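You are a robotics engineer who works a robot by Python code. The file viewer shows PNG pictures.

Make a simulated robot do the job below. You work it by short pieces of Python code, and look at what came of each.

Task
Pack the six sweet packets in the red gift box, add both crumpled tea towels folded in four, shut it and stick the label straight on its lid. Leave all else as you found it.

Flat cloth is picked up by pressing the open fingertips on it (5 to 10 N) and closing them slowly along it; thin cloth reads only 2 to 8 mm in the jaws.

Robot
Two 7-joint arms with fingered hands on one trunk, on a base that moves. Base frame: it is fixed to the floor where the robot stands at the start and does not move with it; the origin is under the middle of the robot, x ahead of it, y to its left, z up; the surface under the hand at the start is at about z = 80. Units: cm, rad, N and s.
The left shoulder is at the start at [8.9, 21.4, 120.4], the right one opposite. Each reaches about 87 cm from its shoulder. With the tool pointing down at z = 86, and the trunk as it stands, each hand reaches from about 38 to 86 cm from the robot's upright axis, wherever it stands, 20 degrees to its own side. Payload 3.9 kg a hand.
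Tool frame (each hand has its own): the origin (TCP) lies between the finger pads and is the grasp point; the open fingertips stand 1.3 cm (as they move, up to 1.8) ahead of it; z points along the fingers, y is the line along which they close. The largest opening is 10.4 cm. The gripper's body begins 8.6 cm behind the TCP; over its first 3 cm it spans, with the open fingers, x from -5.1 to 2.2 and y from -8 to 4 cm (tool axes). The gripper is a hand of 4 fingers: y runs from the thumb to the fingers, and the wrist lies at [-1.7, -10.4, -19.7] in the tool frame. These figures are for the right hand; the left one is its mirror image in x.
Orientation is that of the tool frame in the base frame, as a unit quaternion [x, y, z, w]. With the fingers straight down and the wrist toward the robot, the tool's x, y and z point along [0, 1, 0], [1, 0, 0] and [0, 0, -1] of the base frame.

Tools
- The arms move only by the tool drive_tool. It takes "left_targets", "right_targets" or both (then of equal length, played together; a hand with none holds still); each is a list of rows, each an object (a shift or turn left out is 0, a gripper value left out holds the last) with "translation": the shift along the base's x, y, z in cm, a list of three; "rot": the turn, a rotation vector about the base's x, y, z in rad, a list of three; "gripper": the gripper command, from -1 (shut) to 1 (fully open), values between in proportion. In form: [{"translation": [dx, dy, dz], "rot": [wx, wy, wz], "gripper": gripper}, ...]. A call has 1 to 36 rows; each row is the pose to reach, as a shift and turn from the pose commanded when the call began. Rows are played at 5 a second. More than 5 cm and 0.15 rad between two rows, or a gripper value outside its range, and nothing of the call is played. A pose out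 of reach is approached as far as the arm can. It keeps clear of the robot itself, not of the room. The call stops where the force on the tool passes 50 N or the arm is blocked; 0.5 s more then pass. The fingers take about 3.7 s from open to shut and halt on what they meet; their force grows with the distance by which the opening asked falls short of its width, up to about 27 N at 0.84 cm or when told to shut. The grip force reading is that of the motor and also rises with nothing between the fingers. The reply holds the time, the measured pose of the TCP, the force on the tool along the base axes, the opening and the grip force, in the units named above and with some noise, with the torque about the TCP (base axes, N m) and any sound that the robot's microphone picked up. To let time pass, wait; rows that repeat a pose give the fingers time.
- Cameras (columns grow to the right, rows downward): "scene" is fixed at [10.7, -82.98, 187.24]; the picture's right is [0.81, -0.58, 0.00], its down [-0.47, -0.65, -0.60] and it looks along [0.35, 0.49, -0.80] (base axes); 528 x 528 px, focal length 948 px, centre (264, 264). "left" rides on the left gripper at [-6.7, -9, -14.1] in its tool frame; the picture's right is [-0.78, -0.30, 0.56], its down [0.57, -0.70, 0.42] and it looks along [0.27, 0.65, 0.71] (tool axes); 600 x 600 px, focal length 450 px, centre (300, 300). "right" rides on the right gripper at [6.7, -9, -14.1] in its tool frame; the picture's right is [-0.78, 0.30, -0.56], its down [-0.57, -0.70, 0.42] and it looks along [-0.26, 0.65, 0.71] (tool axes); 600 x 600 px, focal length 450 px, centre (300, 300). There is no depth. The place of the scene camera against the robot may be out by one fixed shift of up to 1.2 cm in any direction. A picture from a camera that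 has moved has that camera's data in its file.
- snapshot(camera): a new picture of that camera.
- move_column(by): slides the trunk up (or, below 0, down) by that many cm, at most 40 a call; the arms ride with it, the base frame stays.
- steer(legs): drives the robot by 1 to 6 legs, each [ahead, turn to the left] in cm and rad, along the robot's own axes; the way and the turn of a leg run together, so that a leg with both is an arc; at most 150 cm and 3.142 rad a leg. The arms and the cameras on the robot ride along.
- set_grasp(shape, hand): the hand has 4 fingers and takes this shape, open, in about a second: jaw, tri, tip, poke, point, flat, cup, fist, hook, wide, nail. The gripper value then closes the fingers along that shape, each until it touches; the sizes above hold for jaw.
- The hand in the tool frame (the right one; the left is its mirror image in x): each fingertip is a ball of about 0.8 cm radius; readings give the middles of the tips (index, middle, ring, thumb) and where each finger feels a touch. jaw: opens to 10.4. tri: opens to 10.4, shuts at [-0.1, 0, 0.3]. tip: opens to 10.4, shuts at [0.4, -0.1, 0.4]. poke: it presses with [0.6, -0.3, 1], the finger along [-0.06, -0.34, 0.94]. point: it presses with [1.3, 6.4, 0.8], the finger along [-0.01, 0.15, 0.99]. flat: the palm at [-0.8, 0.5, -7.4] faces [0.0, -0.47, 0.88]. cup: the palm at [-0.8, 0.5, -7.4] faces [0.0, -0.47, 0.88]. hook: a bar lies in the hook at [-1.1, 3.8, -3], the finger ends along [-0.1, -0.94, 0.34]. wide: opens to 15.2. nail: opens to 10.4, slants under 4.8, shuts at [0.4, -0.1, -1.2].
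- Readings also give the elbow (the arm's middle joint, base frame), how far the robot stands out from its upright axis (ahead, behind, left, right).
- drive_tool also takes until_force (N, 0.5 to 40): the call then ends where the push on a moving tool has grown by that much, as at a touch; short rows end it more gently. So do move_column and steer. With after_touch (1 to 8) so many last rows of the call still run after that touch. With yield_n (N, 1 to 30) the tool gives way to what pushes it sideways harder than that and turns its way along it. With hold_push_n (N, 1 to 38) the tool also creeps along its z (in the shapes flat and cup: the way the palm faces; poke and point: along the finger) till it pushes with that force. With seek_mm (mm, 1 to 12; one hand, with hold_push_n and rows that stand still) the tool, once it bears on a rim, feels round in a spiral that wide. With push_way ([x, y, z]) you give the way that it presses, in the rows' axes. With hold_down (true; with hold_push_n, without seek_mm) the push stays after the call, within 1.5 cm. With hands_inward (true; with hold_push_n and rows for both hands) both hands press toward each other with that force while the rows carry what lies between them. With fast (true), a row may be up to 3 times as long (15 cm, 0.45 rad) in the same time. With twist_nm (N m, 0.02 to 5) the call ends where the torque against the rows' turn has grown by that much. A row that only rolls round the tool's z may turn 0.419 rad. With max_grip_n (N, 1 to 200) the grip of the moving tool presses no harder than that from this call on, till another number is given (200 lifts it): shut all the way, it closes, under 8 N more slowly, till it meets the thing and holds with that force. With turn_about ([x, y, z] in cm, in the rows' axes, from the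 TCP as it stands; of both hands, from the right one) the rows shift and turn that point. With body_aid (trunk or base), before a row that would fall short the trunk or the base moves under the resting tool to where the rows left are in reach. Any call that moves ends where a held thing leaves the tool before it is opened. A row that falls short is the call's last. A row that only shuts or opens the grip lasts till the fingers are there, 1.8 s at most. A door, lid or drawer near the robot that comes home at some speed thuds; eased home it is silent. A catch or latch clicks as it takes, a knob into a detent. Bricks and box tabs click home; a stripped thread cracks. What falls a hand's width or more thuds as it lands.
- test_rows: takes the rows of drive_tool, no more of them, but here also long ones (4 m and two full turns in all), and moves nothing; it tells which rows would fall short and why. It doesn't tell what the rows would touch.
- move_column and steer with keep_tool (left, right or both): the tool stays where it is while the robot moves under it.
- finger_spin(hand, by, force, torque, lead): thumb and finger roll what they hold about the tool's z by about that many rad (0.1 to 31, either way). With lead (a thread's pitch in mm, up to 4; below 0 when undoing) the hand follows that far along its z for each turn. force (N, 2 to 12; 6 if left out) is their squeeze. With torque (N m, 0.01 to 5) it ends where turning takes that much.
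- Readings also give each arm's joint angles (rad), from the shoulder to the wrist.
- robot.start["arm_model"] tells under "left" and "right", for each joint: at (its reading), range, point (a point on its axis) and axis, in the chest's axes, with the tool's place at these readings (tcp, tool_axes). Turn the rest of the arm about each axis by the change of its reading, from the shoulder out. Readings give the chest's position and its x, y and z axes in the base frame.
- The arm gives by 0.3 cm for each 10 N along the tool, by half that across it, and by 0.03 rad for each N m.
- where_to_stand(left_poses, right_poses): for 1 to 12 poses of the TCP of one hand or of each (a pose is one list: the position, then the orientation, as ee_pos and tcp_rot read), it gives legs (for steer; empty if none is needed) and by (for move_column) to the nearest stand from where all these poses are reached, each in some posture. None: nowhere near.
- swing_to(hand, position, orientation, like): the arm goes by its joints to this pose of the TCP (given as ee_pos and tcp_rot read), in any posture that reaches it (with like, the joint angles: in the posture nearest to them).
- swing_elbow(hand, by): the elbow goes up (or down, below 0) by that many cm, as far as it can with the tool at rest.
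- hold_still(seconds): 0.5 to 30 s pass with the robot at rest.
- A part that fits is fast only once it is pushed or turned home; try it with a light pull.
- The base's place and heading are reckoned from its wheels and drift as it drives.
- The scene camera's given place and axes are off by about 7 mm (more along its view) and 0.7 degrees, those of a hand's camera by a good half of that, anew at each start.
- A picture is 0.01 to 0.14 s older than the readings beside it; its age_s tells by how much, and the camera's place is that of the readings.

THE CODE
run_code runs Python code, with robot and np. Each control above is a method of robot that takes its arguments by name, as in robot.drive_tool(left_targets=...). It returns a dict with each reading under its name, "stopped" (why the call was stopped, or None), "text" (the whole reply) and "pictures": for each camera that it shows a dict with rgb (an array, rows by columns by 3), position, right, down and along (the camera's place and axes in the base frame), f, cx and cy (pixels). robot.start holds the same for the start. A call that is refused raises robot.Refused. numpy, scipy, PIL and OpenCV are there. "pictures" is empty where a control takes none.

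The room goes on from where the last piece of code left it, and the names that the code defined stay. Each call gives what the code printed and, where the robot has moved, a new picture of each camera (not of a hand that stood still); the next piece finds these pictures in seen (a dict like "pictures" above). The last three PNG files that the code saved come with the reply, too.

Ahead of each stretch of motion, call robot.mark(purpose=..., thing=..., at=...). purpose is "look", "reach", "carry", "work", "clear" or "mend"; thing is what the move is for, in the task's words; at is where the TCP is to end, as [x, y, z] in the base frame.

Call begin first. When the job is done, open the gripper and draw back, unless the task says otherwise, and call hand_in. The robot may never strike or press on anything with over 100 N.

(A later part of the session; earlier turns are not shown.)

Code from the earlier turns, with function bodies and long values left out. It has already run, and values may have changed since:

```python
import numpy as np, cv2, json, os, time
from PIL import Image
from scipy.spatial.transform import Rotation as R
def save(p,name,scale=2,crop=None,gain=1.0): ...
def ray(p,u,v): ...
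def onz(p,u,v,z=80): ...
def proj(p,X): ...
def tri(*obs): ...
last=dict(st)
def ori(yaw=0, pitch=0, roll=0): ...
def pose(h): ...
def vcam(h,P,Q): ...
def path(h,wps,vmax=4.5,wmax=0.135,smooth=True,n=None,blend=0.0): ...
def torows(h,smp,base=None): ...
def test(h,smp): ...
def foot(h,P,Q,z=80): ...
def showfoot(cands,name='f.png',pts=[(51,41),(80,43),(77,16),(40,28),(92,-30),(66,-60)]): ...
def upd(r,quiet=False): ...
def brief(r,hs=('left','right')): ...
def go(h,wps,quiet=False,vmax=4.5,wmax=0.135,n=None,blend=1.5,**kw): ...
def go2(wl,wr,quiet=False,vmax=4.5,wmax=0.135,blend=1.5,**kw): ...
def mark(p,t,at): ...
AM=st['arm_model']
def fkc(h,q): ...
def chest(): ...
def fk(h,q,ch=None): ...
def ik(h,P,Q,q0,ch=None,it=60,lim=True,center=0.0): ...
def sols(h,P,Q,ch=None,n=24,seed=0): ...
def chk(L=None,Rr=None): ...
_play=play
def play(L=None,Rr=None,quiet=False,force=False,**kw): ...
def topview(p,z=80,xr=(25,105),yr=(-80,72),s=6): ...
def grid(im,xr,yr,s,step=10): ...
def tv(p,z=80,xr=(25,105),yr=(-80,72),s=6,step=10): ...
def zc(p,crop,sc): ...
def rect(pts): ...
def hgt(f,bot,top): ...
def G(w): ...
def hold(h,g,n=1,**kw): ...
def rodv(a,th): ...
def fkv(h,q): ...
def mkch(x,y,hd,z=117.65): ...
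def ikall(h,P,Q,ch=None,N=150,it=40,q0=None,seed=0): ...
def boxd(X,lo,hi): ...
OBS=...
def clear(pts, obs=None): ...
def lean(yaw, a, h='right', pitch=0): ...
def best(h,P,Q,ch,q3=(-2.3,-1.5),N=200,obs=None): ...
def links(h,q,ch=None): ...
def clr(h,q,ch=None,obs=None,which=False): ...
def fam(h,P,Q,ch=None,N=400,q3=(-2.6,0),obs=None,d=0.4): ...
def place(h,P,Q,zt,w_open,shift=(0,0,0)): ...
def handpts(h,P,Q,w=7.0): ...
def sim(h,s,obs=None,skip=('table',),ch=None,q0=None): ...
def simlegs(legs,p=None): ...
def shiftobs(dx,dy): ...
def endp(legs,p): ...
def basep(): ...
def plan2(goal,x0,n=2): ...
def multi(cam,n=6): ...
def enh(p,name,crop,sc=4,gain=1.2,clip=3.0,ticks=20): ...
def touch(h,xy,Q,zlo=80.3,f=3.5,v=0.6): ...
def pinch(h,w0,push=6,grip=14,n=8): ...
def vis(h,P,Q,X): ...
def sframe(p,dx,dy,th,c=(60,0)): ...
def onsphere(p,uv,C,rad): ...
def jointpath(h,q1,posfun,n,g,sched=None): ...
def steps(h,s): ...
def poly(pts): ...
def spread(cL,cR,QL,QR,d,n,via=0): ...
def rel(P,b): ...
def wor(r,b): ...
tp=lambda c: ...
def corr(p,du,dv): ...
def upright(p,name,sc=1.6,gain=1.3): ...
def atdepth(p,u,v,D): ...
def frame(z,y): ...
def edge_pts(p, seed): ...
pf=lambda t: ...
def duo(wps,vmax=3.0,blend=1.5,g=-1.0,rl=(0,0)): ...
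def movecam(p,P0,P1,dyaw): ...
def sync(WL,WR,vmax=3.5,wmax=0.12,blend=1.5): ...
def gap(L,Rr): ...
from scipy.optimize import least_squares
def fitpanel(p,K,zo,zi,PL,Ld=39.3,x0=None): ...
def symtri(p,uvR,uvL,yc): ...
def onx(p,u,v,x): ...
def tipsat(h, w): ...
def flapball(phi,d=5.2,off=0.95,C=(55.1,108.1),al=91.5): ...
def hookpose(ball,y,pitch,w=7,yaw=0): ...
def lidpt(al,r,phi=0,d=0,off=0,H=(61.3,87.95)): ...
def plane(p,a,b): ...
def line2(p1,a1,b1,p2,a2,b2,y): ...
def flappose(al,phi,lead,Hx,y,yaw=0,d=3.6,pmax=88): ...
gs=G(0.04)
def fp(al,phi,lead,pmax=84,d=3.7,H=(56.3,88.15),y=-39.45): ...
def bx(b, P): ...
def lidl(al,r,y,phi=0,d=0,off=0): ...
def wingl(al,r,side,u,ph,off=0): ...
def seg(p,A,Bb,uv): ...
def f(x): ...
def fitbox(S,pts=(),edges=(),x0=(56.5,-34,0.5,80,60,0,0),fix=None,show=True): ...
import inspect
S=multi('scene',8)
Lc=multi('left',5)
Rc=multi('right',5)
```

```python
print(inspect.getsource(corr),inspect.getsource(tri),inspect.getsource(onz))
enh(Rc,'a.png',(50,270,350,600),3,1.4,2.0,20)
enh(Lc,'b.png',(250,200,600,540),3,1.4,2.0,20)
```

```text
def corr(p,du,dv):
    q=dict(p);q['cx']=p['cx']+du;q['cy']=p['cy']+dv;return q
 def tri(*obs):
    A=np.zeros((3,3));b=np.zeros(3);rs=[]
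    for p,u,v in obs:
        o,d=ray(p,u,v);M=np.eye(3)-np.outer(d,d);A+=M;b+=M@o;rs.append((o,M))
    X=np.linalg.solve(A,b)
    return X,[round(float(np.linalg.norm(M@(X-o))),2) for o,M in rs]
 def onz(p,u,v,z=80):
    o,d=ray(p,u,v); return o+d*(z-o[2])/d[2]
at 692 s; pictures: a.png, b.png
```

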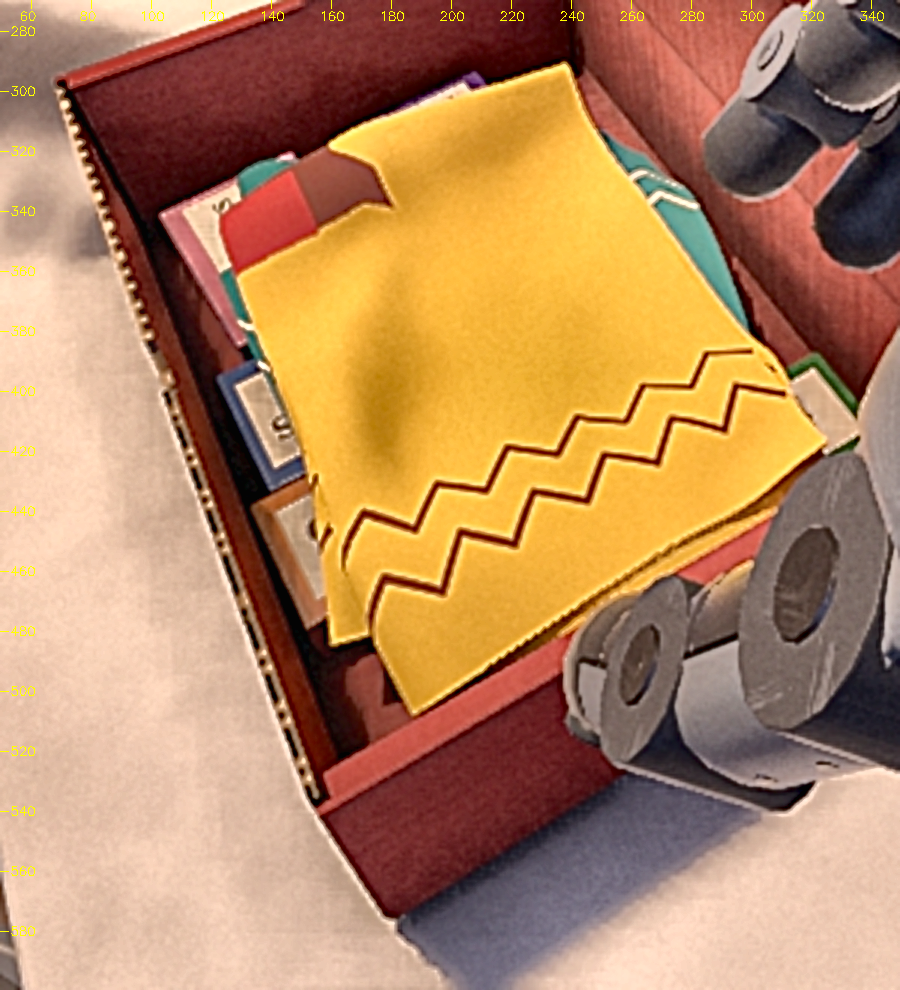

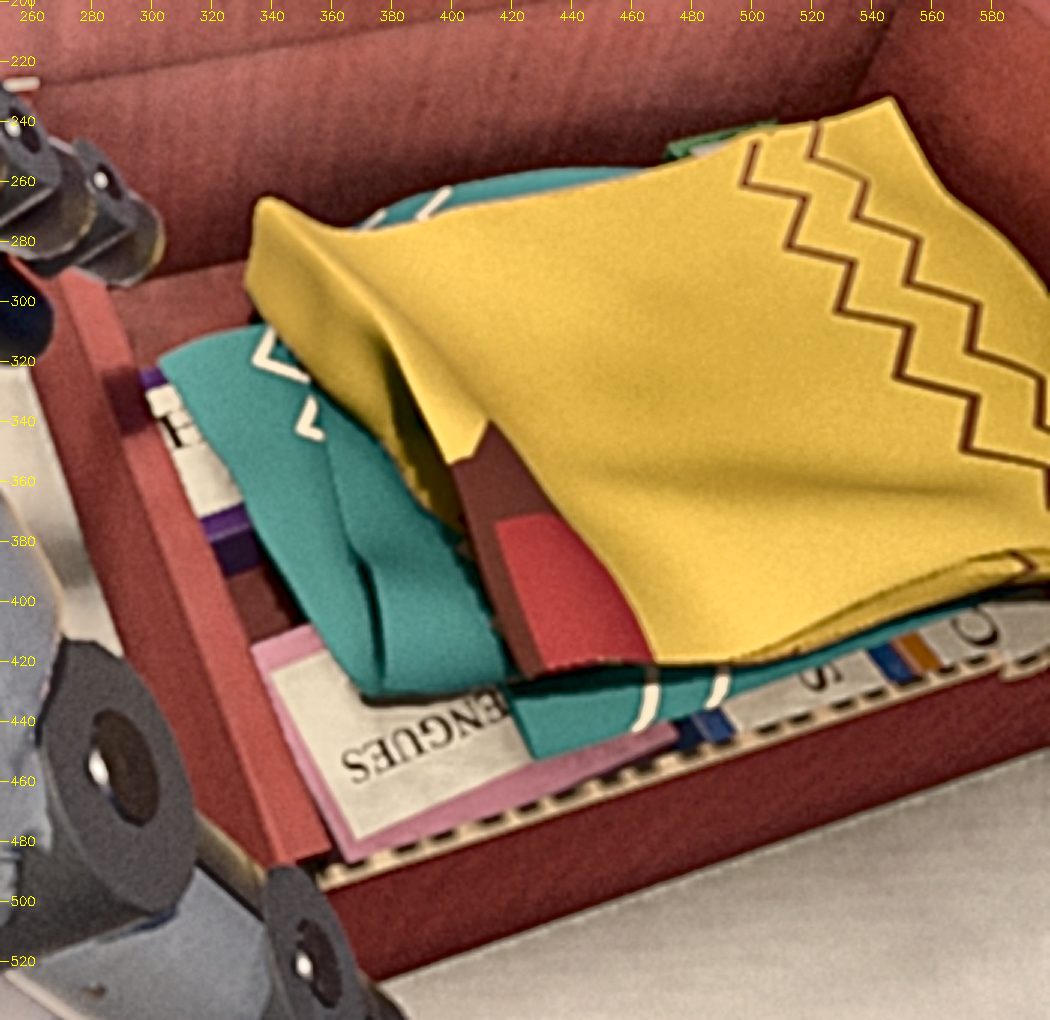

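```python
b0=(56.6,-33.9,1.2)
Sc=sframe(S,-5.6,0,-0.3);Rq=corr(Rc,2,5.5);Lq=corr(Lc,4,5)
def inb(b,X): return R.from_euler('z',-b[2],degrees=True).apply(np.array(X)-[b[0],b[1],88.15])
def fitshift(p,pts):
    def f(d):
        q=dict(p);q['position']=np.array(p['position'])+d
        return np.concatenate([proj(q,bx(b0,P))-uv for P,uv in pts])
    s=least_squares(f,[0,0,0]);print('shift',s.x.round(2),s.fun.round(1));q=dict(p);q['position']=np.array(p['position'])+s.x;return q
Rq2=fitshift(Rq,[((-20.25,14.75,-0.25),(69.5,296)),((-20.25,-14.6,-0.25),(155,538)),((-20.25,-14.75,-8.15),(180,576)),((0,13.9,-0.25),(238,243))])
Lq2=fitshift(Lq,[((-19.9,13.9,-0.25),(358,482)),((0,13.9,-0.25),(262,228)),((0,-13.9,-0.25),(562,175))])
for nm,obs in dict(pinkFL=[(Rq2,104,341),(Lq2,366,485)],yelFL=[(Rq2,128,361),(Lq2,467,420),(Sc,237,346)],yelBL=[(Rq2,238,291),(Lq2,337,265),(Sc,310,273)],yelBR=[(Rq2,324,416),(Lq2,546,232),(Sc,410,381)],yelFR=[(Rq2,187,508),(Sc,313,451)],yelFR2=[(Rq2,160,485),(Sc,294,437)],tealFL=[(Rq2,125,365),(Lq2,427,451),(Sc,223,345)]).items():
    X,e=tri(*obs);print(nm,inb(b0,X).round(1),e)
for nm,uv in dict(pink1=(104,341),pink2=(128,384),blue1=(123,396),blue2=(140,432),or1=(134,440),or2=(153,479)).items():
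    print(nm,[inb(b0,onz(Rq2,*uv,z)).round(1) for z in (83,84,85)])
```

```text
shift [ 0.08  0.75 -1.17] [-0.9  1.3  0.6 -0.7 -0.4  0.3  0.7 -0.7]
shift [-0.23  0.62 -1.34] [ 3.3 -0.5 -4.3  0.3 -1.2  0.7]
pinkFL [-18.6  12.2  -5.7] [0.21, 0.21]
yelFL [-17.2   5.4  -3.5] [0.07, 0.07, 0.14]
yelBL [-3.   8.4 -2.8] [0.14, 0.04, 0.11]
yelBR [ -3.5 -11.3  -3.4] [0.51, 0.11, 0.5]
yelFR [-17.7 -10.9  -6.1] [0.05, 0.05]
yelFR2 [-18.9  -8.7  -4.5] [0.05, 0.05]
tealFL [-17.6   7.7  -6. ] [0.22, 0.13, 0.18]
pink1 [array([-18.8,  11.4,  -5.2]), array([-18.7,  10.3,  -4.2]), array([-18.7,   9.2,  -3.2])]
pink2 [array([-18.2,   3.9,  -5.2]), array([-18.2,   3. ,  -4.2]), array([-18.2,   2.1,  -3.2])]
blue1 [array([-19.1,   2.7,  -5.2]), array([-19. ,   1.8,  -4.2]), array([-19. ,   0.9,  -3.2])]
blue2 [array([-18.9,  -2.3,  -5.2]), array([-18.8,  -3. ,  -4.2]), array([-18.8,  -3.8,  -3.2])]
or1 [array([-19.6,  -2.8,  -5.2]), array([-19.5,  -3.6,  -4.2]), array([-19.5,  -4.3,  -3.2])]
or2 [array([-19.3,  -7.5,  -5.2]), array([-19.2,  -8.1,  -4.2]), array([-19.2,  -8.7,  -3.2])]
at 692 s; pictures: none, as the robot has not moved
```

```python
Rc=multi('right',10);Rq=corr(Rc,2,5.5)
enh(Rc,'a.png',(100,380,200,500),9,1.8,2.0,10)
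print(inb(b0,Rq2['position']))
for uv in [(72,300),(90,348),(118,430),(135,478),(155,533)]: print(inb(b0,onz(Rq2,*uv,87.9)).round(2))
```

```text
[-17.47 -30.15  32.3 ]
[-20.03  14.08  -0.25]
[-20.     5.8   -0.25]
[-20.16  -4.78  -0.25]
[-20.19  -9.63  -0.25]
[-20.19 -14.3   -0.25]
at 692 s; pictures: a.png
```

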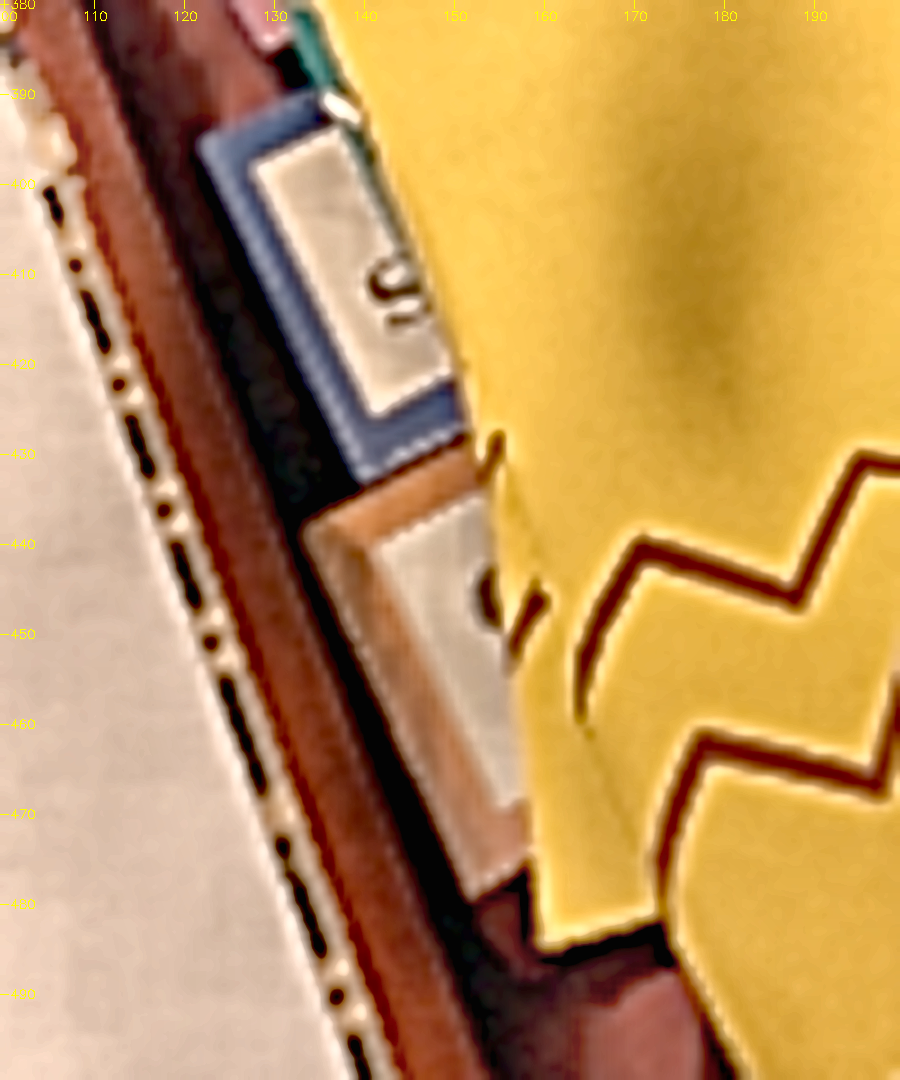

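```python
def onpl(p,uv,P0,n):
    o,d=ray(p,*uv);return o+d*np.dot(P0-o,n)/np.dot(d,n)
al=85.8
th=np.radians(180-al);e=np.array([np.cos(th),0,np.sin(th)]);nin=np.array([-np.sin(th),0,np.cos(th)])
Rb=R.from_euler('z',1.2,degrees=True)
for uv in [(298,124.5),(280,116),(264,108),(265,151),(271,170),(277,186),(285,202),(291,213),(297,221.5),(301,225)]:
    X=inb(b0,onpl(Sc,uv,bx(b0,np.zeros(3)),Rb.apply(nin)));print(uv,'u %.1f r %.1f ang %.0f'%(X[1]-13.4,X@e,np.degrees(np.arctan2(X[1]-13.4,X@e))))
t2=th+np.radians(48.8);f=np.array([np.cos(t2),0,np.sin(t2)]);nf=np.array([-np.sin(t2),0,np.cos(t2)])
for uv in [(460,269),(445,269.5),(434,270),(427,268.5),(420,266),(410,259),(269,124),(270,120.5),(276,120),(290,123)]:
    X=inb(b0,onpl(Sc,uv,bx(b0,e*20.3),Rb.apply(nf)));print(uv,'y %.1f d %.1f'%(X[1],(X-e*20.3)@f))
for uv in [(225,225),(185,90),(137,135),(160,170),(190,200)]:
    X=inb(b0,onpl(Lq2,uv,bx(b0,np.zeros(3)),Rb.apply(nin)));print('L',uv,'u %.1f r %.1f'%(X[1]-13.4,X@e))
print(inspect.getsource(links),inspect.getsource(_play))
```

```text
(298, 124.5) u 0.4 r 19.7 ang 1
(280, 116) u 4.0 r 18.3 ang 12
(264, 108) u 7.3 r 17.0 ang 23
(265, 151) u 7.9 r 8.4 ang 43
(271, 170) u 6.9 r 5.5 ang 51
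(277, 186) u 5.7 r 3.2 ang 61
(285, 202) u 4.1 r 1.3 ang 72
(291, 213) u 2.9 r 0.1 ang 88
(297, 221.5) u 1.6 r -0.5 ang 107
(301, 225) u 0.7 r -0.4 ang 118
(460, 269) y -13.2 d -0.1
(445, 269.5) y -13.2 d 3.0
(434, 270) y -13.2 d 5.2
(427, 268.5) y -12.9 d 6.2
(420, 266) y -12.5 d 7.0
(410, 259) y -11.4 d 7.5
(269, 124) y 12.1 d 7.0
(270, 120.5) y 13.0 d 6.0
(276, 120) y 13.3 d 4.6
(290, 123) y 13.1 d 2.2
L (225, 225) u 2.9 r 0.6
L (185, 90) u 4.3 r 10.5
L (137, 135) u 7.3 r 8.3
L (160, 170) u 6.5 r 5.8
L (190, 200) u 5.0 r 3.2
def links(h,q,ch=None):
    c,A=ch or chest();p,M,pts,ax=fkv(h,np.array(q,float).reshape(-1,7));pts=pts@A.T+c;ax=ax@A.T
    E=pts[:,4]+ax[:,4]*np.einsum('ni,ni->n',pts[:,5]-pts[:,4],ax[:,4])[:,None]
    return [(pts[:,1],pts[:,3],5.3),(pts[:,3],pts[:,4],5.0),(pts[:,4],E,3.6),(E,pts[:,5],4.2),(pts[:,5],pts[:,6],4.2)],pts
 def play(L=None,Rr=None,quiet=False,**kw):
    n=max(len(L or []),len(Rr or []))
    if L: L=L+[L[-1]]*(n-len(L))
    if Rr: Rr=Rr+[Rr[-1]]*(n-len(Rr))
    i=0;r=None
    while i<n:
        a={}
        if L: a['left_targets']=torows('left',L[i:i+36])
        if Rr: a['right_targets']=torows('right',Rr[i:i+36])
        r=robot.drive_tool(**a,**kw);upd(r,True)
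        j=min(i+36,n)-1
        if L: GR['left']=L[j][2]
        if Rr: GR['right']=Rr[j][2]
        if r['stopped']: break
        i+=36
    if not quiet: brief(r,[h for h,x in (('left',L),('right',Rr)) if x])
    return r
at 692 s; pictures: none, as the robot has not moved
```

```python
BH={'right':(56.3,-34.2,1.2,88.15),'left':(57.3,-34.4,1.2,88.45)}
def wframe(al,s,ph):
    th=np.radians(180-al);e=np.array([np.cos(th),0,np.sin(th)]);nin=np.array([-np.sin(th),0,np.cos(th)]);yv=np.array([0,s,0.]);p=np.radians(ph)
    return e,yv*np.cos(p)+nin*np.sin(p),yv*np.sin(p)-nin*np.cos(p)
def wpose(h,al,ph,phh,u=4.4,r=13.3,rho=48,back=0,off=0,alh=None,b=None):
    s=1 if h=='left' else -1;b=b or BH[h]
    e,w,m=wframe(al if alh is None else alh,s,phh);z=-(e*np.cos(np.radians(rho))+w*np.sin(np.radians(rho)));x=np.cross(m,z)
    Rb=R.from_euler('z',b[2],degrees=True);Q=Rb*R.from_matrix(np.c_[x,m,z])
    return bx(b,wingl(al,r,s,u,ph,off))-Q.apply([0,0,0.35+back]),Q
def boxcloud(b,al,phi,wl,wr,parts=('lid','flap','wl','wr','walls')):
    o={}
    o['lid']=[lidl(al,r,y) for r in np.arange(0,20.4,0.7) for y in np.linspace(-13.4,13.4,39)]
    o['flap']=[lidl(al,20.3,y,phi,d) for d in np.linspace(0,7.4,12) for y in np.linspace(-13.2,13.2,39) if abs(y)<=13.2-max(0,d-5.5)*0.9]
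    for k,s,ph in (('wl',1,wl),('wr',-1,wr)):
        o[k]=[wingl(al,r,s,u,ph) for u in np.linspace(0,7.4,12) for r in np.linspace(8.9-8.6*np.sqrt(max(0,1-(u/7.4)**2)),19.8-u*2.8/7.4,25)]
    o['walls']=[(x,y,z) for z in (-0.25,-2,-4,-6) for x in np.linspace(-20.25,0.15,30) for y in (-14.75,-13.9,13.9,14.75)]+[(x,y,z) for z in (-0.25,-1.2,-2,-3,-4,-6) for x in (-20.25,0.15) for y in np.linspace(-14.75,14.75,42)]
    return {k:bx(b,np.array(v,float)) for k,v in o.items() if k in parts}
def hclr(h,p,Q,w,cl):
    X,rad=handpts(h,p,Q,w);out={}
    for k,C in cl.items():
        d=np.linalg.norm(X[:,None]-C[None],axis=2).min(1)-rad;out[k]=(round(float(d.min()),1),int(d.argmin()))
    return out
def wristgap(a,b):
    wl=a[0]+a[1].apply([1.7,-10.4,-19.7]);wr=b[0]+b[1].apply([-1.7,-10.4,-19.7]);return np.linalg.norm(wl-wr)
seq=[(86,0,5),(86,20,30),(86,45,52),(86,70,66),(86,100,70),(70,98,70),(50,94,70)]
for al,ph,phh in seq:
    a=wpose('left',al,ph,phh);b=wpose('right',al,ph,phh)
    cl=boxcloud(BH['right'],al,49,ph,ph,('lid','flap','walls'))
    print(al,ph,phh,b[0].round(1),'gap',gap([(*a,gs)],[(*b,gs)]).round(1),'wr',wristgap(a,b).round(1),hclr('right',*b,0.3,cl))
for h in ('left','right'):
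    q=np.array(last[h+'_joint angles']);print(h,q)
    s=path(h,[(*wpose(h,86,0,5,back=7),0)]+[(*wpose(h,*x),gs) for x in seq])
    for p,Q,g in s[::3]:
        qq,m,pts=ikall(h,p,Q,q0=q,it=25)
        if len(qq): q=qq[0]
        print('  ',len(qq),q.round(2))
    print(len(s),chk(**{('L' if h=='left' else 'Rr'):s}))
```

```text
86 0 5 [ 55.7 -52.3 101.6] gap [32.4] wr 65.5 {'lid': (3.0, 11), 'flap': (6.6, 11), 'walls': (12.5, 12)}
86 20 30 [ 54.1 -52.  101.5] gap [32.1] wr 52.2 {'lid': (3.2, 11), 'flap': (6.7, 11), 'walls': (12.4, 12)}
86 45 52 [ 52.4 -51.  101.4] gap [21.7] wr 36.2 {'lid': (3.1, 11), 'flap': (6.4, 15), 'walls': (12.0, 12)}
86 70 66 [ 51.3 -49.3 101.3] gap [13.7] wr 23.7 {'lid': (2.9, 11), 'flap': (6.1, 15), 'walls': (11.6, 12)}
86 100 70 [ 51.1 -47.  101.3] gap [7.9] wr 16.5 {'lid': (2.5, 11), 'flap': (5.7, 8), 'walls': (11.5, 12)}
70 98 70 [ 47.6 -47.3  99.3] gap [8.2] wr 16.8 {'lid': (2.5, 11), 'flap': (5.8, 8), 'walls': (9.1, 10)}
50 94 70 [ 44.3 -47.6  95.5] gap [8.8] wr 17.4 {'lid': (2.6, 11), 'flap': (5.9, 8), 'walls': (2.6, 0)}
left [-0.15  0.58 -0.01  2.46  0.83 -1.28  0.78]
   1 [-0.09  0.59  0.02  2.41  0.87 -1.29  0.78]
   1 [ 0.23  0.62  0.14  2.1   1.05 -1.3   0.76]
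   1 [ 0.34  0.56  0.02  1.94  0.95 -1.18  0.78]
   1 [ 0.21  0.46 -0.11  2.14  0.38 -1.16  1.26]
   1 [ 0.18  0.28 -0.29  2.18 -0.22 -1.33  1.64]
   1 [ 0.21  0.08 -0.5   2.05 -0.74 -1.5   1.97]
   1 [-0.13  0.23 -0.61  2.02 -1.22 -1.09  2.56]
21 (True, 'every row is in reach\nleft fingertips at the last pose, as now bent (base frame): [[46.5, -16.1, 98.3], [46.6, -15.6, 96.1], [46.2, -15.0, 93.8], [43.4, -27.1, 94.6]]')
right [ 0.77  1.26 -0.65  1.45 -0.85  1.26  2.75]
   1 [ 0.75  1.27 -0.65  1.45 -0.85  1.21  2.79]
   0 [ 0.75  1.27 -0.65  1.45 -0.85  1.21  2.79]
   1 [ 1.24  1.51 -1.52  1.69 -0.39  0.31  2.98]
   1 [ 1.5   1.48 -1.9   1.94 -0.19 -0.19  2.98]
   1 [ 1.54  1.43 -1.94  2.21  0.08 -0.82  2.98]
   1 [ 1.2   1.16 -1.5   2.26  0.24 -1.52  2.98]
   1 [ 0.71  0.88 -1.31  2.16 -0.44 -1.72  2.98]
   0 [ 0.71  0.88 -1.31  2.16 -0.44 -1.72  2.98]
22 (True, 'every row is in reach\nright fingertips at the last pose, as now bent (base frame): [[45.7, -50.7, 97.3], [45.7, -51.3, 95.3], [45.4, -51.9, 93.2], [43.5, -44.0, 94.7]]')
at 692 s; pictures: scene
```

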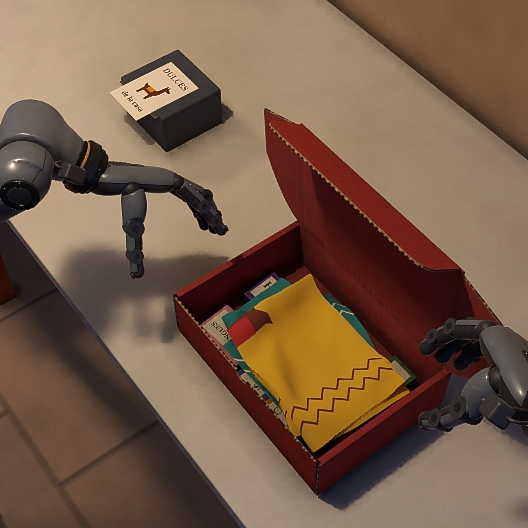

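```python
cl0=boxcloud(BH['right'],86,49,0,0)
q0=np.array(last['right_joint angles'])
def swingsim(h,P,Q,qlike,w=6,cl=cl0,show=True):
    qq,m,_=ikall(h,P,Q,q0=np.array(qlike),it=40);q1=qq[0];q0=np.array(last[h+'_joint angles'])
    print('q1',q1.round(2))
    for t in np.linspace(0,1,11):
        q=q0+(q1-q0)*t;p,M,pts,ax=fk(h,q);c=hclr(h,p,R.from_matrix(M),w,cl)
        if show: print('%.1f'%t,p.round(1),'z',M[:,2].round(2),'y',M[:,1].round(2),'elb',pts[3].round(0),min(v[0] for v in c.values()))
    return q1
P,Q=wpose('right',86,0,5,back=10);print(P)
q1=swingsim('right',P,Q,[0.1,0.6,0.1,2.2,0.95,-1.3,0.77])
```

```text
[ 54.75 -59.7  108.28]
q1 [ 0.47  0.64  0.12  1.87  1.15 -1.32  0.71]
0.0 [ 44.9 -55.9 107. ] z [-0.37  0.49 -0.79] y [0.74 0.67 0.07] elb [ 13. -83. 114.] 2.6
0.1 [ 49.  -52.  113.9] z [-0.13  0.71 -0.69] y [0.7  0.56 0.45] elb [ 14. -82. 113.] 3.4
0.2 [ 52.7 -51.2 121. ] z [ 0.12  0.86 -0.51] y [0.63 0.33 0.71] elb [ 14. -82. 111.] 7.2
0.3 [ 56.3 -53.2 126.9] z [ 0.34  0.89 -0.29] y [0.56 0.06 0.83] elb [ 14. -81. 110.] 12.9
0.4 [ 59.6 -57.1 130.2] z [ 0.53  0.83 -0.14] y [ 0.53 -0.19  0.83] elb [ 15. -80. 108.] 18.0
0.5 [ 62.5 -61.5 130.2] z [ 0.67  0.73 -0.1 ] y [ 0.53 -0.38  0.75] elb [ 15. -79. 107.] 20.8
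0.6 [ 64.5 -64.8 127.3] z [ 0.74  0.65 -0.17] y [ 0.59 -0.5   0.64] elb [ 15. -78. 105.] 20.8
0.7 [ 65.  -66.2 122.4] z [ 0.72  0.62 -0.32] y [ 0.69 -0.54  0.49] elb [ 15. -77. 103.] 18.1
0.8 [ 63.6 -65.3 116.8] z [ 0.59  0.66 -0.47] y [ 0.81 -0.48  0.34] elb [ 14. -76. 102.] 13.4
0.9 [ 60.1 -62.8 111.9] z [ 0.37  0.71 -0.6 ] y [ 0.93 -0.32  0.19] elb [ 14. -75. 101.] 7.9
1.0 [ 54.8 -59.7 108.3] z [ 0.1   0.74 -0.66] y [ 1.   -0.07  0.07] elb [ 14. -74.  99.] 5.5
at 692 s; pictures: none, as the robot has not moved
```

```python
p0=pose('right')[0]
P1,Q1=wpose('right',86,0,5,back=7);print(P1)
q1=ikall('right',P1,Q1,q0=np.array([0.3,0.6,0.1,2.0,1.05,-1.3,0.77]),it=40)[0][0]
def pf(t): return p0+(P1-p0)*t+np.sin(np.pi*t)*np.array([1,-5,6.5])
s,qs=jointpath('right',q1,pf,20,0.0)
for (p,Q,g),q in zip(s,qs):
    c=hclr('right',p,Q,5.5,cl0);print(p.round(1),q.round(2),min(v[0] for v in c.values()),clr('right',q,obs={'table':OBS['table']}).round(0))
print([round((s[i+1][1]*s[i][1].inv()).magnitude(),3) for i in range(19)])
```

```text
[ 55.04 -57.47 106.29]
[ 45.7 -56.8 108. ] [ 0.69  1.33 -0.62  1.51 -0.75  1.13  2.65] 4.2 [31.]
[ 46.3 -57.7 108.9] [ 0.6   1.39 -0.57  1.57 -0.66  1.01  2.55] 6.1 [31.]
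[ 47.  -58.5 109.8] [ 0.51  1.43 -0.51  1.63 -0.56  0.88  2.45] 6.9 [31.]
[ 47.6 -59.2 110.7] [ 0.4   1.47 -0.44  1.69 -0.46  0.75  2.35] 7.7 [30.]
[ 48.2 -59.9 111.4] [ 0.28  1.48 -0.36  1.75 -0.37  0.63  2.24] 8.6 [29.]
[ 48.8 -60.5 112. ] [ 0.17  1.46 -0.28  1.82 -0.27  0.5   2.14] 9.5 [28.]
[ 49.4 -61.  112.5] [ 0.08  1.41 -0.21  1.88 -0.17  0.37  2.04] 10.3 [26.]
[ 50.  -61.3 112.9] [ 0.02  1.34 -0.16  1.94 -0.07  0.24  1.94] 10.5 [25.]
[ 50.5 -61.6 113.1] [-0.01  1.26 -0.13  2.01  0.02  0.12  1.84] 10.2 [24.]
[ 51.  -61.7 113.1] [-0.01  1.18 -0.11  2.06  0.12 -0.01  1.74] 9.8 [24.]
[ 51.5 -61.7 113. ] [-0.01  1.11 -0.1   2.11  0.22 -0.14  1.63] 9.3 [23.]
[ 52.  -61.6 112.8] [ 0.01  1.05 -0.09  2.15  0.32 -0.26  1.53] 8.9 [23.]
[ 52.4 -61.4 112.3] [ 0.04  1.   -0.08  2.17  0.41 -0.39  1.43] 8.3 [22.]
[ 52.8 -61.1 111.8] [ 0.08  0.94 -0.06  2.18  0.51 -0.52  1.33] 7.7 [21.]
[ 53.2 -60.6 111.1] [ 0.13  0.89 -0.05  2.18  0.61 -0.65  1.23] 7.0 [20.]
[ 53.6 -60.1 110.3] [ 0.18  0.83 -0.03  2.17  0.71 -0.77  1.13] 6.3 [20.]
[ 54.  -59.5 109.3] [ 0.24  0.78 -0.01  2.13  0.8  -0.9   1.02] 5.6 [19.]
[ 54.3 -58.9 108.4] [ 0.3   0.72  0.01  2.08  0.9  -1.03  0.92] 4.9 [18.]
[ 54.7 -58.2 107.3] [ 0.38  0.66  0.04  2.    1.   -1.16  0.82] 4.3 [17.]
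[ 55.  -57.5 106.3] [ 0.45  0.6   0.07  1.89  1.1  -1.28  0.72] 3.2 [16.]
[0.131, 0.126, 0.12, 0.117, 0.118, 0.125, 0.127, 0.115, 0.097, 0.081, 0.069, 0.064, 0.065, 0.071, 0.079, 0.09, 0.102, 0.116, 0.132]
at 692 s; pictures: none, as the robot has not moved
```

```python
for k in (13,15):
    Pm,Qm,_=s[k];qm=swingsim('right',Pm,Qm,qs[k]);print()
PL,QL=wpose('left',86,0,5,back=7);print(PL)
clL=boxcloud(BH['left'],86,49,0,0)
sl=path('left',[((44,-12,102),ori(-2,0,-43),G(7)),(PL,QL,G(5))],blend=2)
for p,Q,g in sl: print(p.round(1),min(v[0] for v in hclr('left',p,Q,(g+1)*5.2,clL).values()))
```

```text
q1 [ 0.08  0.94 -0.06  2.18  0.51 -0.52  1.33]
0.0 [ 44.9 -55.9 107. ] z [-0.37  0.49 -0.79] y [0.74 0.67 0.07] elb [ 13. -83. 114.] 2.6
0.1 [ 46.2 -52.6 109.9] z [-0.24  0.63 -0.74] y [0.71 0.63 0.32] elb [ 13. -83. 113.] 2.6
0.2 [ 47.5 -50.5 113.2] z [-0.1   0.76 -0.64] y [0.68 0.52 0.52] elb [ 12. -83. 111.] 2.1
0.3 [ 48.9 -49.8 116.4] z [ 0.04  0.85 -0.52] y [0.65 0.37 0.66] elb [ 11. -83. 110.] 5.1
0.4 [ 50.4 -50.3 119.1] z [ 0.19  0.9  -0.4 ] y [0.63 0.2  0.75] elb [ 10. -83. 108.] 5.3
0.5 [ 51.9 -51.8 120.8] z [ 0.32  0.9  -0.3 ] y [0.62 0.04 0.78] elb [  9. -82. 107.] 6.7
0.6 [ 53.3 -54.  121.3] z [ 0.45  0.86 -0.24] y [ 0.63 -0.11  0.77] elb [  8. -82. 106.] 8.0
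0.7 [ 54.3 -56.3 120.5] z [ 0.55  0.8  -0.23] y [ 0.65 -0.23  0.73] elb [  7. -82. 104.] 9.0
0.8 [ 54.6 -58.5 118.4] z [ 0.61  0.74 -0.28] y [ 0.68 -0.31  0.66] elb [  6. -82. 103.] 9.7
0.9 [ 54.2 -60.1 115.4] z [ 0.63  0.69 -0.36] y [ 0.73 -0.36  0.58] elb [  4. -81. 102.] 8.8
1.0 [ 52.8 -61.1 111.8] z [ 0.6   0.65 -0.47] y [ 0.79 -0.37  0.49] elb [  2. -81. 101.] 7.7

q1 [ 0.18  0.83 -0.03  2.17  0.71 -0.77  1.13]
0.0 [ 44.9 -55.9 107. ] z [-0.37  0.49 -0.79] y [0.74 0.67 0.07] elb [ 13. -83. 114.] 2.6
0.1 [ 46.8 -52.1 110.9] z [-0.21  0.66 -0.72] y [0.7  0.62 0.36] elb [ 13. -83. 113.] 1.8
0.2 [ 48.7 -49.9 115.3] z [-0.04  0.8  -0.6 ] y [0.66 0.48 0.58] elb [ 13. -82. 111.] 4.3
0.3 [ 50.6 -49.6 119.4] z [ 0.12  0.88 -0.46] y [0.62 0.29 0.73] elb [ 12. -82. 109.] 5.2
0.4 [ 52.6 -50.7 122.4] z [ 0.28  0.91 -0.32] y [0.6  0.09 0.8 ] elb [ 12. -82. 108.] 7.5
0.5 [ 54.6 -52.9 124. ] z [ 0.43  0.88 -0.22] y [ 0.59 -0.09  0.8 ] elb [ 11. -81. 106.] 9.7
0.6 [ 56.2 -55.5 123.8] z [ 0.55  0.82 -0.19] y [ 0.61 -0.23  0.76] elb [ 10. -81. 105.] 11.1
0.7 [ 57.2 -57.9 121.9] z [ 0.62  0.75 -0.22] y [ 0.64 -0.33  0.69] elb [  9. -81. 103.] 11.6
0.8 [ 57.2 -59.6 118.7] z [ 0.65  0.69 -0.31] y [ 0.7  -0.39  0.6 ] elb [  8. -80. 102.] 10.7
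0.9 [ 56.1 -60.4 114.6] z [ 0.61  0.66 -0.44] y [ 0.78 -0.39  0.49] elb [  7. -79. 100.] 7.8
1.0 [ 53.6 -60.1 110.3] z [ 0.5   0.65 -0.57] y [ 0.86 -0.34  0.37] elb [  5. -79.  99.] 6.4

[ 55.07 -11.2  106.59]
[ 39.7 -17.3  96.2] 6.9
[ 41.6 -15.1  98.7] 6.8
[ 44.2 -13.8 100.7] 4.1
[ 47.  -12.6 102.6] 2.2
[ 49.9 -11.6 104.5] 1.5
[ 53.5 -11.3 105.9] 1.6
[ 55.1 -11.2 106.6] 3.0
at 692 s; pictures: none, as the robot has not moved
```

```python
Pm,Qm,_=s[12]
qm=swingsim('right',np.array([50.5,-66.5,111.5]),Qm,qs[12])
PL,QL=wpose('left',86,0,5,back=8);print(PL)
sl=path('left',[((44,-10,103),ori(-2,0,-43),G(7)),(PL+[-2,1.6,1.5],QL,G(5.5)),(PL,QL,G(5))],blend=2)
for p,Q,g in sl: print(p.round(1),min(v[0] for v in hclr('left',p,Q,(g+1)*5.2,clL).values()))
```

```text
q1 [-0.14  1.13  0.05  2.16  0.54 -0.23  1.41]
0.0 [ 44.9 -55.9 107. ] z [-0.37  0.49 -0.79] y [0.74 0.67 0.07] elb [ 13. -83. 114.] 2.6
0.1 [ 45.6 -53.7 109.5] z [-0.26  0.63 -0.74] y [0.72 0.63 0.29] elb [ 12. -83. 113.] 3.5
0.2 [ 46.5 -52.6 112.2] z [-0.14  0.75 -0.65] y [0.7  0.54 0.47] elb [ 11. -83. 112.] 2.8
0.3 [ 47.5 -52.5 114.8] z [-0.01  0.84 -0.55] y [0.68 0.4  0.61] elb [ 10. -84. 110.] 5.0
0.4 [ 48.6 -53.5 117. ] z [ 0.13  0.89 -0.44] y [0.67 0.25 0.7 ] elb [  8. -84. 109.] 7.8
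0.5 [ 49.8 -55.3 118.5] z [ 0.26  0.9  -0.35] y [0.66 0.1  0.74] elb [  7. -84. 108.] 8.7
0.6 [ 50.8 -57.6 119. ] z [ 0.38  0.88 -0.29] y [ 0.66 -0.04  0.75] elb [  5. -84. 107.] 10.1
0.7 [ 51.5 -60.2 118.5] z [ 0.49  0.83 -0.27] y [ 0.67 -0.16  0.73] elb [  3. -84. 107.] 11.8
0.8 [ 51.9 -62.7 117. ] z [ 0.57  0.77 -0.29] y [ 0.69 -0.26  0.68] elb [  1. -84. 106.] 12.0
0.9 [ 51.6 -64.9 114.6] z [ 0.61  0.71 -0.35] y [ 0.72 -0.32  0.62] elb [ -1. -84. 106.] 12.0
1.0 [ 50.5 -66.5 111.5] z [ 0.62  0.66 -0.44] y [ 0.76 -0.36  0.54] elb [ -3. -84. 105.] 12.5
[ 54.94 -10.46 107.25]
[ 39.7 -16.9  96.4] 7.2
[ 41.5 -14.1  99.2] 6.8
[ 44.1 -12.1 101.8] 4.7
[ 46.9 -10.5 104.3] 4.4
[ 50.   -9.5 106.4] 3.3
[ 53.6  -9.5 108.1] 4.3
[ 54.9 -10.5 107.3] 3.7
at 692 s; pictures: none, as the robot has not moved
```

```python
P1,Q1=wpose('right',86,0,5,back=8)
mark('reach','side wings of the gift box lid',wpose('right',86,0,5)[0])
Pm=np.array([51.,-65.5,111.5])
qm=ikall('right',Pm,Qm,q0=qs[12],it=40)[0][0]
r=robot.swing_to(hand='right',position=[float(x) for x in Pm],orientation=[float(x) for x in Qm.as_quat()],like=[float(x) for x in qm]);upd(r,True);brief(r,['right'])
print(last['right_joint angles'])
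if last['right_joint angles'][5]<0 and not r['stopped']:
    sr=path('right',[(P1,Q1,G(5))],n=8)
    sl=path('left',[((44,-10,103),ori(-2,0,-43),G(7)),(PL+[-2,1.6,1.5],QL,G(5.5)),(PL,QL,G(5))],blend=2,n=8)
    print([min(v[0] for v in hclr('right',p,Q,(g+1)*5.2,cl0).values()) for p,Q,g in sr],(pose('right')[1]*Q1.inv()).magnitude())
    play(sl,sr)
    print(last['left_joint angles'],last['right_joint angles'])
```

```text
t=696.2 stopped=None
  R p=[50.97, -65.55, 111.52] F=[-1.5, 0.4, -0.6] w=5.98 gf=0.1
[-0.374, 2.15, 0.094, 2.185, 2.292, 0.571, 0.478]
at 696 s; pictures: scene, right
```

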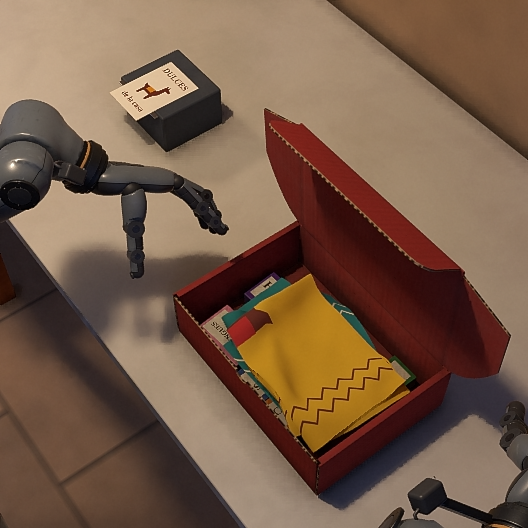

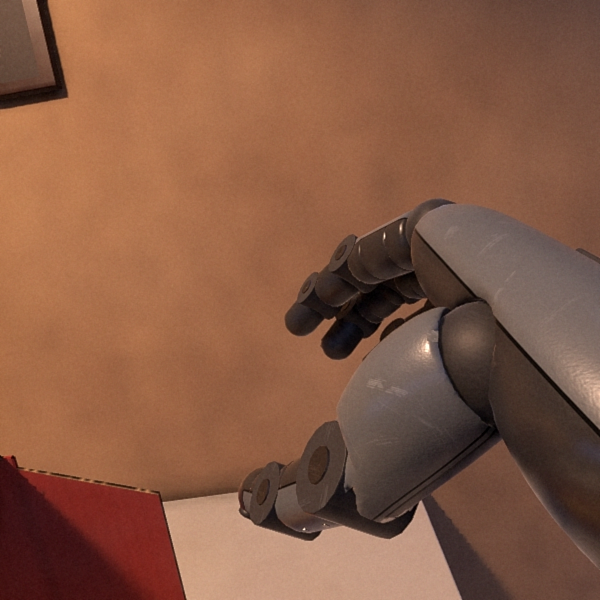

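```python
print(r['text'][:1500])
P,Q=pose('right');print(chest())
qq,m,pts=ikall('right',P,Q,N=600)
o=np.argsort(pts[:,3,2])
for i in o[::max(1,len(o)//40)]: print(qq[i].round(2),pts[i,3].round(0))
```

```text
time_s: 696.2
left_ee_pos: [38.66, -18.52, 94.9]
left_tcp_rot: [0.667, 0.673, -0.228, 0.223]
left_contact_force: [0.9, -0.9, -0.4]
left_torque: [0.05, 0.06, -0.05]
left_gripper_width: 10.37
left_gripper_force: 0.0
left_shape: jaw
left_fingertips: [[-1.14, 5.88, 0.33], [1.09, 5.86, 0.36], [3.53, 5.92, 0.02], [0.03, -5.98, 0.14]]
left_joint angles: [-0.152, 0.583, -0.01, 2.461, 0.827, -1.281, 0.78]
left_elbow: [-1.9, 2.89, 93.5]
right_ee_pos: [50.97, -65.55, 111.52]
right_tcp_rot: [0.632, 0.563, 0.53, -0.045]
right_contact_force: [-1.5, 0.4, -0.6]
right_torque: [0.05, -0.08, -0.18]
right_gripper_width: 5.98
right_gripper_force: 0.1
right_shape: jaw
right_fingertips: [[0.99, 3.71, 0.41], [-1.09, 3.85, 0.45], [-3.34, 3.89, -0.03], [0.01, -3.72, 0.24]]
right_joint angles: [-0.374, 2.15, 0.094, 2.185, 2.292, 0.571, 0.478]
right_elbow: [2.52, -82.31, 132.4]
trunk travel left (down, up): [-63.1, 30.9]
robot x, y, heading: [-8.36, -35.53, -0.028]
stands out: [65.0, 24.0, 46.0, 54.0]
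chest position: [-8.32, -35.18, 117.74]
chest axes: [[0.9997, -0.026, 0.0], [0.026, 0.9997, 0.0], [0.0, 0.0, 1.0]]
(array([ -8.32, -35.18, 117.74]), array([[ 1.  ,  0.03,  0.  ],
       [-0.03,  1.  ,  0.  ],
       [ 0.  ,  0.  ,  1.  ]]))
[ 0.23  0.13  0.41  2.22  0.82 -1.08  0.37] [  8. -62.  91.]
[ 0.18  0.23  0.36  2.22  0.84 -1.    0.44] [  6. -65.  91.]
[ 0.15  0.31  0.33  2.22  0.86 -0.94  0.49] [  5. -67.  91.]
[ 0.42 -0.09  0.82  1.94 -2.2   1.26  2.98] [ 12. -57.  92.]
[ 0.41 -0.12  0.58  2.22  0.72 -1.3   0.18] [ 12. -55.  92.]
[ 0.49 -0.17  0.9   1.95 -2.25  1.33  2.93] [ 14. -54.  93.]
[ 0.1   0.51  0.41  1.89 -1.84  0.76 -2.98] [  3. -73.  93.]
[ 0.03  0.62  0.21  2.22  0.88 -0.68  0.73] [  1. -75.  95.]
[ 0.    0.7   0.18  2.21  0.86 -0.6   0.81] [  1. -77.  96.]
[-0.01  0.75  0.16  2.21  0.85 -0.56  0.86] [  0. -78.  97.]
[-0.04  0.85  0.13  2.2   0.8  -0.48  0.97] [ -1. -80.  99.]
[-0.02  0.89  0.23  1.87 -1.6   0.44 -2.89] [ -0. -81. 100.]
[-0.06  1.07  0.14  1.87 -1.44  0.28 -2.92] [ -1. -83. 104.]
[-0.07  1.14  0.1   1.87 -1.34  0.21 -2.97] [ -1. -84. 106.]
[-0.11  1.18 -0.02  2.12  0.29 -0.18  1.69] [ -2. -84. 106.]
[-0.11  1.21 -0.03  2.09  0.14 -0.14  1.85] [ -2. -85. 107.]
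[-0.11  1.25 -0.05  2.03 -0.18 -0.08  2.2 ] [ -2. -85. 108.]
[-0.11  1.27 -0.05  1.99 -0.39 -0.05  2.43] [ -2. -85. 109.]
[-0.11  1.28 -0.04  1.96 -0.55 -0.02  2.6 ] [ -2. -85. 109.]
[ 1.73 -0.36  1.89  2.12  0.04 -1.78 -0.73] [ 25. -42. 118.]
[-0.15  1.61  0.15  1.98 -2.72  0.04 -1.15] [ -1. -87. 119.]
[-0.09  1.71 -0.07  1.87 -1.86 -0.18 -1.96] [ -0. -86. 121.]
[-0.19  1.71  0.15  2.11  2.84  0.18 -0.35] [ -1. -86. 122.]
[-0.2   1.76  0.13  2.14  2.69  0.24 -0.16] [ -1. -86. 123.]
[ 0.02  1.81 -0.24  1.88 -1.71 -0.27 -2.04] [  0. -86. 124.]
[ 0.35  1.88 -0.63  1.9  -1.64 -0.34 -2.07] [  1. -86. 126.]
[-0.13  1.89 -0.02  2.18  2.46  0.36  0.15] [  0. -85. 126.]
[ 1.01  1.9  -1.32  1.92 -1.63 -0.37 -2.08] [  1. -85. 127.]
[ 1.41  1.9  -1.74  1.92 -1.65 -0.38 -2.09] [  1. -85. 127.]
[ 0.48  1.93 -0.65  2.23  2.41  0.39  0.2 ] [  0. -85. 127.]
[ 0.82  1.93 -1.    2.24  2.39  0.39  0.2 ] [  1. -85. 128.]
[ 1.16  1.93 -1.36  2.25  2.37  0.39  0.2 ] [  1. -85. 128.]
[ 1.53  1.93 -1.74  2.25  2.34  0.39  0.2 ] [  1. -85. 128.]
[ 1.74  1.93 -1.97  2.25  2.33  0.39  0.2 ] [  1. -85. 128.]
[-1.04  1.95  0.85  2.13  2.37  0.4   0.24] [  0. -85. 128.]
[ 2.18  1.93 -2.42  2.23  2.3   0.39  0.2 ] [  1. -85. 128.]
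[ 2.3   1.93 -2.55  2.22  2.29  0.39  0.21] [  1. -85. 128.]
[ 2.12  1.88 -2.48  1.9  -1.66 -0.42 -2.09] [  2. -85. 128.]
[ 2.18  1.87 -2.55  1.89 -1.65 -0.42 -2.09] [  2. -85. 128.]
[-0.52  2.16  0.1   1.83 -1.44 -0.56 -2.04] [  3. -82. 132.]
[ 2.22  0.13  2.44  2.   -0.49 -1.67 -1.31] [ 24. -50. 135.]
[-0.42  2.44  0.01  2.18  2.27  0.8   0.72] [  6. -77. 138.]
[ 2.31  0.31  2.55  1.97 -0.64 -1.59 -1.46] [ 23. -54. 138.]
at 696 s; pictures: none, as the robot has not moved
```

```python
P1,Q1=wpose('right',86,0,5,back=8)
q1=swingsim('right',P1,Q1,[0.45,0.6,0.07,1.89,1.1,-1.28,0.72])
qq,m,pts=ikall('right',P1,Q1,N=500)
o=np.argsort(pts[:,3,2]);o=[i for i in o if qq[i,4]>0.5 and pts[i,3,1]<-65 and m[i]>0.03]
for i in o[::max(1,len(o)//25)]: print(qq[i].round(2),pts[i,3].round(0))
```

```text
q1 [ 0.46  0.61  0.09  1.89  1.12 -1.3   0.72]
0.0 [ 51.  -65.5 111.5] z [ 0.62  0.65 -0.43] y [ 0.76 -0.36  0.54] elb [  2. -82. 132.] 11.5
0.1 [ 51.2 -65.5 112.9] z [ 0.57  0.7  -0.44] y [ 0.79 -0.32  0.53] elb [  1. -84. 129.] 12.1
0.2 [ 51.3 -65.7 113.8] z [ 0.53  0.72 -0.45] y [ 0.81 -0.28  0.51] elb [ -0. -86. 125.] 12.8
0.3 [ 51.4 -65.9 114.1] z [ 0.48  0.74 -0.47] y [ 0.84 -0.24  0.49] elb [ -1. -86. 121.] 13.2
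0.4 [ 51.7 -66.1 114. ] z [ 0.45  0.75 -0.49] y [ 0.86 -0.2   0.47] elb [ -0. -87. 117.] 13.2
0.5 [ 52.2 -66.  113.3] z [ 0.41  0.75 -0.52] y [ 0.88 -0.18  0.44] elb [  1. -86. 113.] 12.9
0.6 [ 52.8 -65.7 112.3] z [ 0.37  0.75 -0.55] y [ 0.91 -0.16  0.39] elb [  3. -85. 109.] 12.0
0.7 [ 53.5 -64.8 111. ] z [ 0.32  0.75 -0.58] y [ 0.93 -0.14  0.33] elb [  5. -83. 105.] 10.7
0.8 [ 54.2 -63.3 109.6] z [ 0.26  0.75 -0.61] y [ 0.96 -0.12  0.26] elb [  8. -81. 102.] 8.8
0.9 [ 54.7 -61.1 108.2] z [ 0.18  0.75 -0.64] y [ 0.98 -0.1   0.17] elb [ 11. -77. 100.] 6.6
1.0 [ 55.  -58.2 107. ] z [ 0.1   0.74 -0.66] y [ 1.   -0.07  0.07] elb [ 13. -74.  98.] 4.0
[ 0.53  0.34  0.25  1.87  0.92 -1.51  0.59] [ 16. -67.  96.]
[ 0.51  0.4   0.21  1.87  0.97 -1.46  0.62] [ 15. -68.  96.]
[ 0.49  0.47  0.17  1.88  1.01 -1.41  0.65] [ 15. -70.  97.]
[ 0.47  0.53  0.13  1.88  1.06 -1.36  0.68] [ 14. -72.  97.]
[ 0.47  0.57  0.11  1.88  1.09 -1.33  0.7 ] [ 14. -73.  98.]
[ 0.44  0.73  0.02  1.89  1.2  -1.2   0.76] [ 12. -76. 100.]
[ 0.44  0.84 -0.04  1.89  1.26 -1.11  0.79] [ 12. -78. 102.]
[ 0.45  0.99 -0.13  1.9   1.36 -0.98  0.83] [ 11. -81. 105.]
[ 0.47  1.11 -0.22  1.9   1.43 -0.88  0.85] [ 10. -82. 108.]
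[ 0.51  1.23 -0.32  1.91  1.52 -0.77  0.86] [ 10. -84. 111.]
[ 0.54  1.28 -0.38  1.91  1.56 -0.72  0.87] [ 10. -84. 112.]
[ 0.65  1.4  -0.55  1.92  1.66 -0.6   0.86] [  9. -85. 116.]
[ 0.71  1.45 -0.64  1.92  1.71 -0.56  0.85] [  9. -85. 118.]
[ 0.81  1.5  -0.77  1.92  1.77 -0.5   0.83] [  9. -85. 119.]
[ 0.93  1.54 -0.91  1.93  1.83 -0.45  0.81] [  9. -85. 121.]
[ 0.98  1.55 -0.97  1.93  1.86 -0.44  0.8 ] [ 10. -85. 122.]
[ 1.08  1.57 -1.09  1.93  1.91 -0.41  0.77] [ 10. -84. 123.]
[ 1.13  1.58 -1.14  1.93  1.93 -0.39  0.76] [ 10. -84. 123.]
[ 1.17  1.58 -1.19  1.93  1.96 -0.38  0.74] [ 10. -84. 124.]
[ 1.32  1.59 -1.36  1.92  2.03 -0.35  0.69] [ 10. -84. 125.]
[ 1.36  1.6  -1.4   1.92  2.05 -0.34  0.68] [ 10. -84. 126.]
[ 1.55  1.59 -1.61  1.91  2.18 -0.31  0.59] [ 10. -83. 127.]
[ 1.6   1.59 -1.67  1.91  2.22 -0.3   0.56] [ 10. -83. 128.]
[ 1.74  1.57 -1.82  1.89  2.35 -0.28  0.46] [ 11. -83. 129.]
[ 1.83  1.56 -1.93  1.87  2.46 -0.27  0.37] [ 11. -82. 130.]
[-1.08  2.38  0.67  1.71  0.68  0.34  2.22] [ 11. -79. 131.]
[ 2.01  1.51 -2.41  1.84  0.58  0.27  2.2 ] [ 11. -81. 131.]
[ 2.04  1.5  -2.45  1.85  0.64  0.27  2.15] [ 11. -81. 132.]
[-1.02  2.41  0.59  1.73  0.79  0.35  2.14] [ 11. -79. 132.]
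[ 2.08  1.48 -2.49  1.86  0.71  0.28  2.1 ] [ 12. -81. 132.]
[-0.98  2.43  0.55  1.74  0.85  0.36  2.11] [ 11. -78. 132.]
[-0.87  2.51  0.41  1.77  1.06  0.41  1.97] [ 12. -76. 134.]
at 696 s; pictures: none, as the robot has not moved
```

```python
P1,Q1=wpose('right',86,0,5,back=11)
q1=ikall('right',P1,Q1,q0=np.array([0.42,0.62,0.1,1.87,1.15,-1.3,0.72]),it=40)[0][0];print(P1,q1)
r=robot.swing_to(hand='right',position=[float(x) for x in P1],orientation=[float(x) for x in Q1.as_quat()],like=[float(x) for x in q1]);upd(r,True);brief(r,['right'])
print(last['right_joint angles'],last['right_elbow'])
```

```text
[ 54.66 -60.44 108.94] [ 0.48  0.66  0.13  1.87  1.18 -1.33  0.7 ]
t=698.7 stopped=None
  R p=[54.7, -60.45, 108.92] F=[-1.4, 0.7, 0.1] w=5.98 gf=0.1
[0.461, 1.098, -0.129, 1.878, 1.478, -0.963, 0.803] [10.1, -82.48, 107.8]
at 699 s; pictures: scene, right
```

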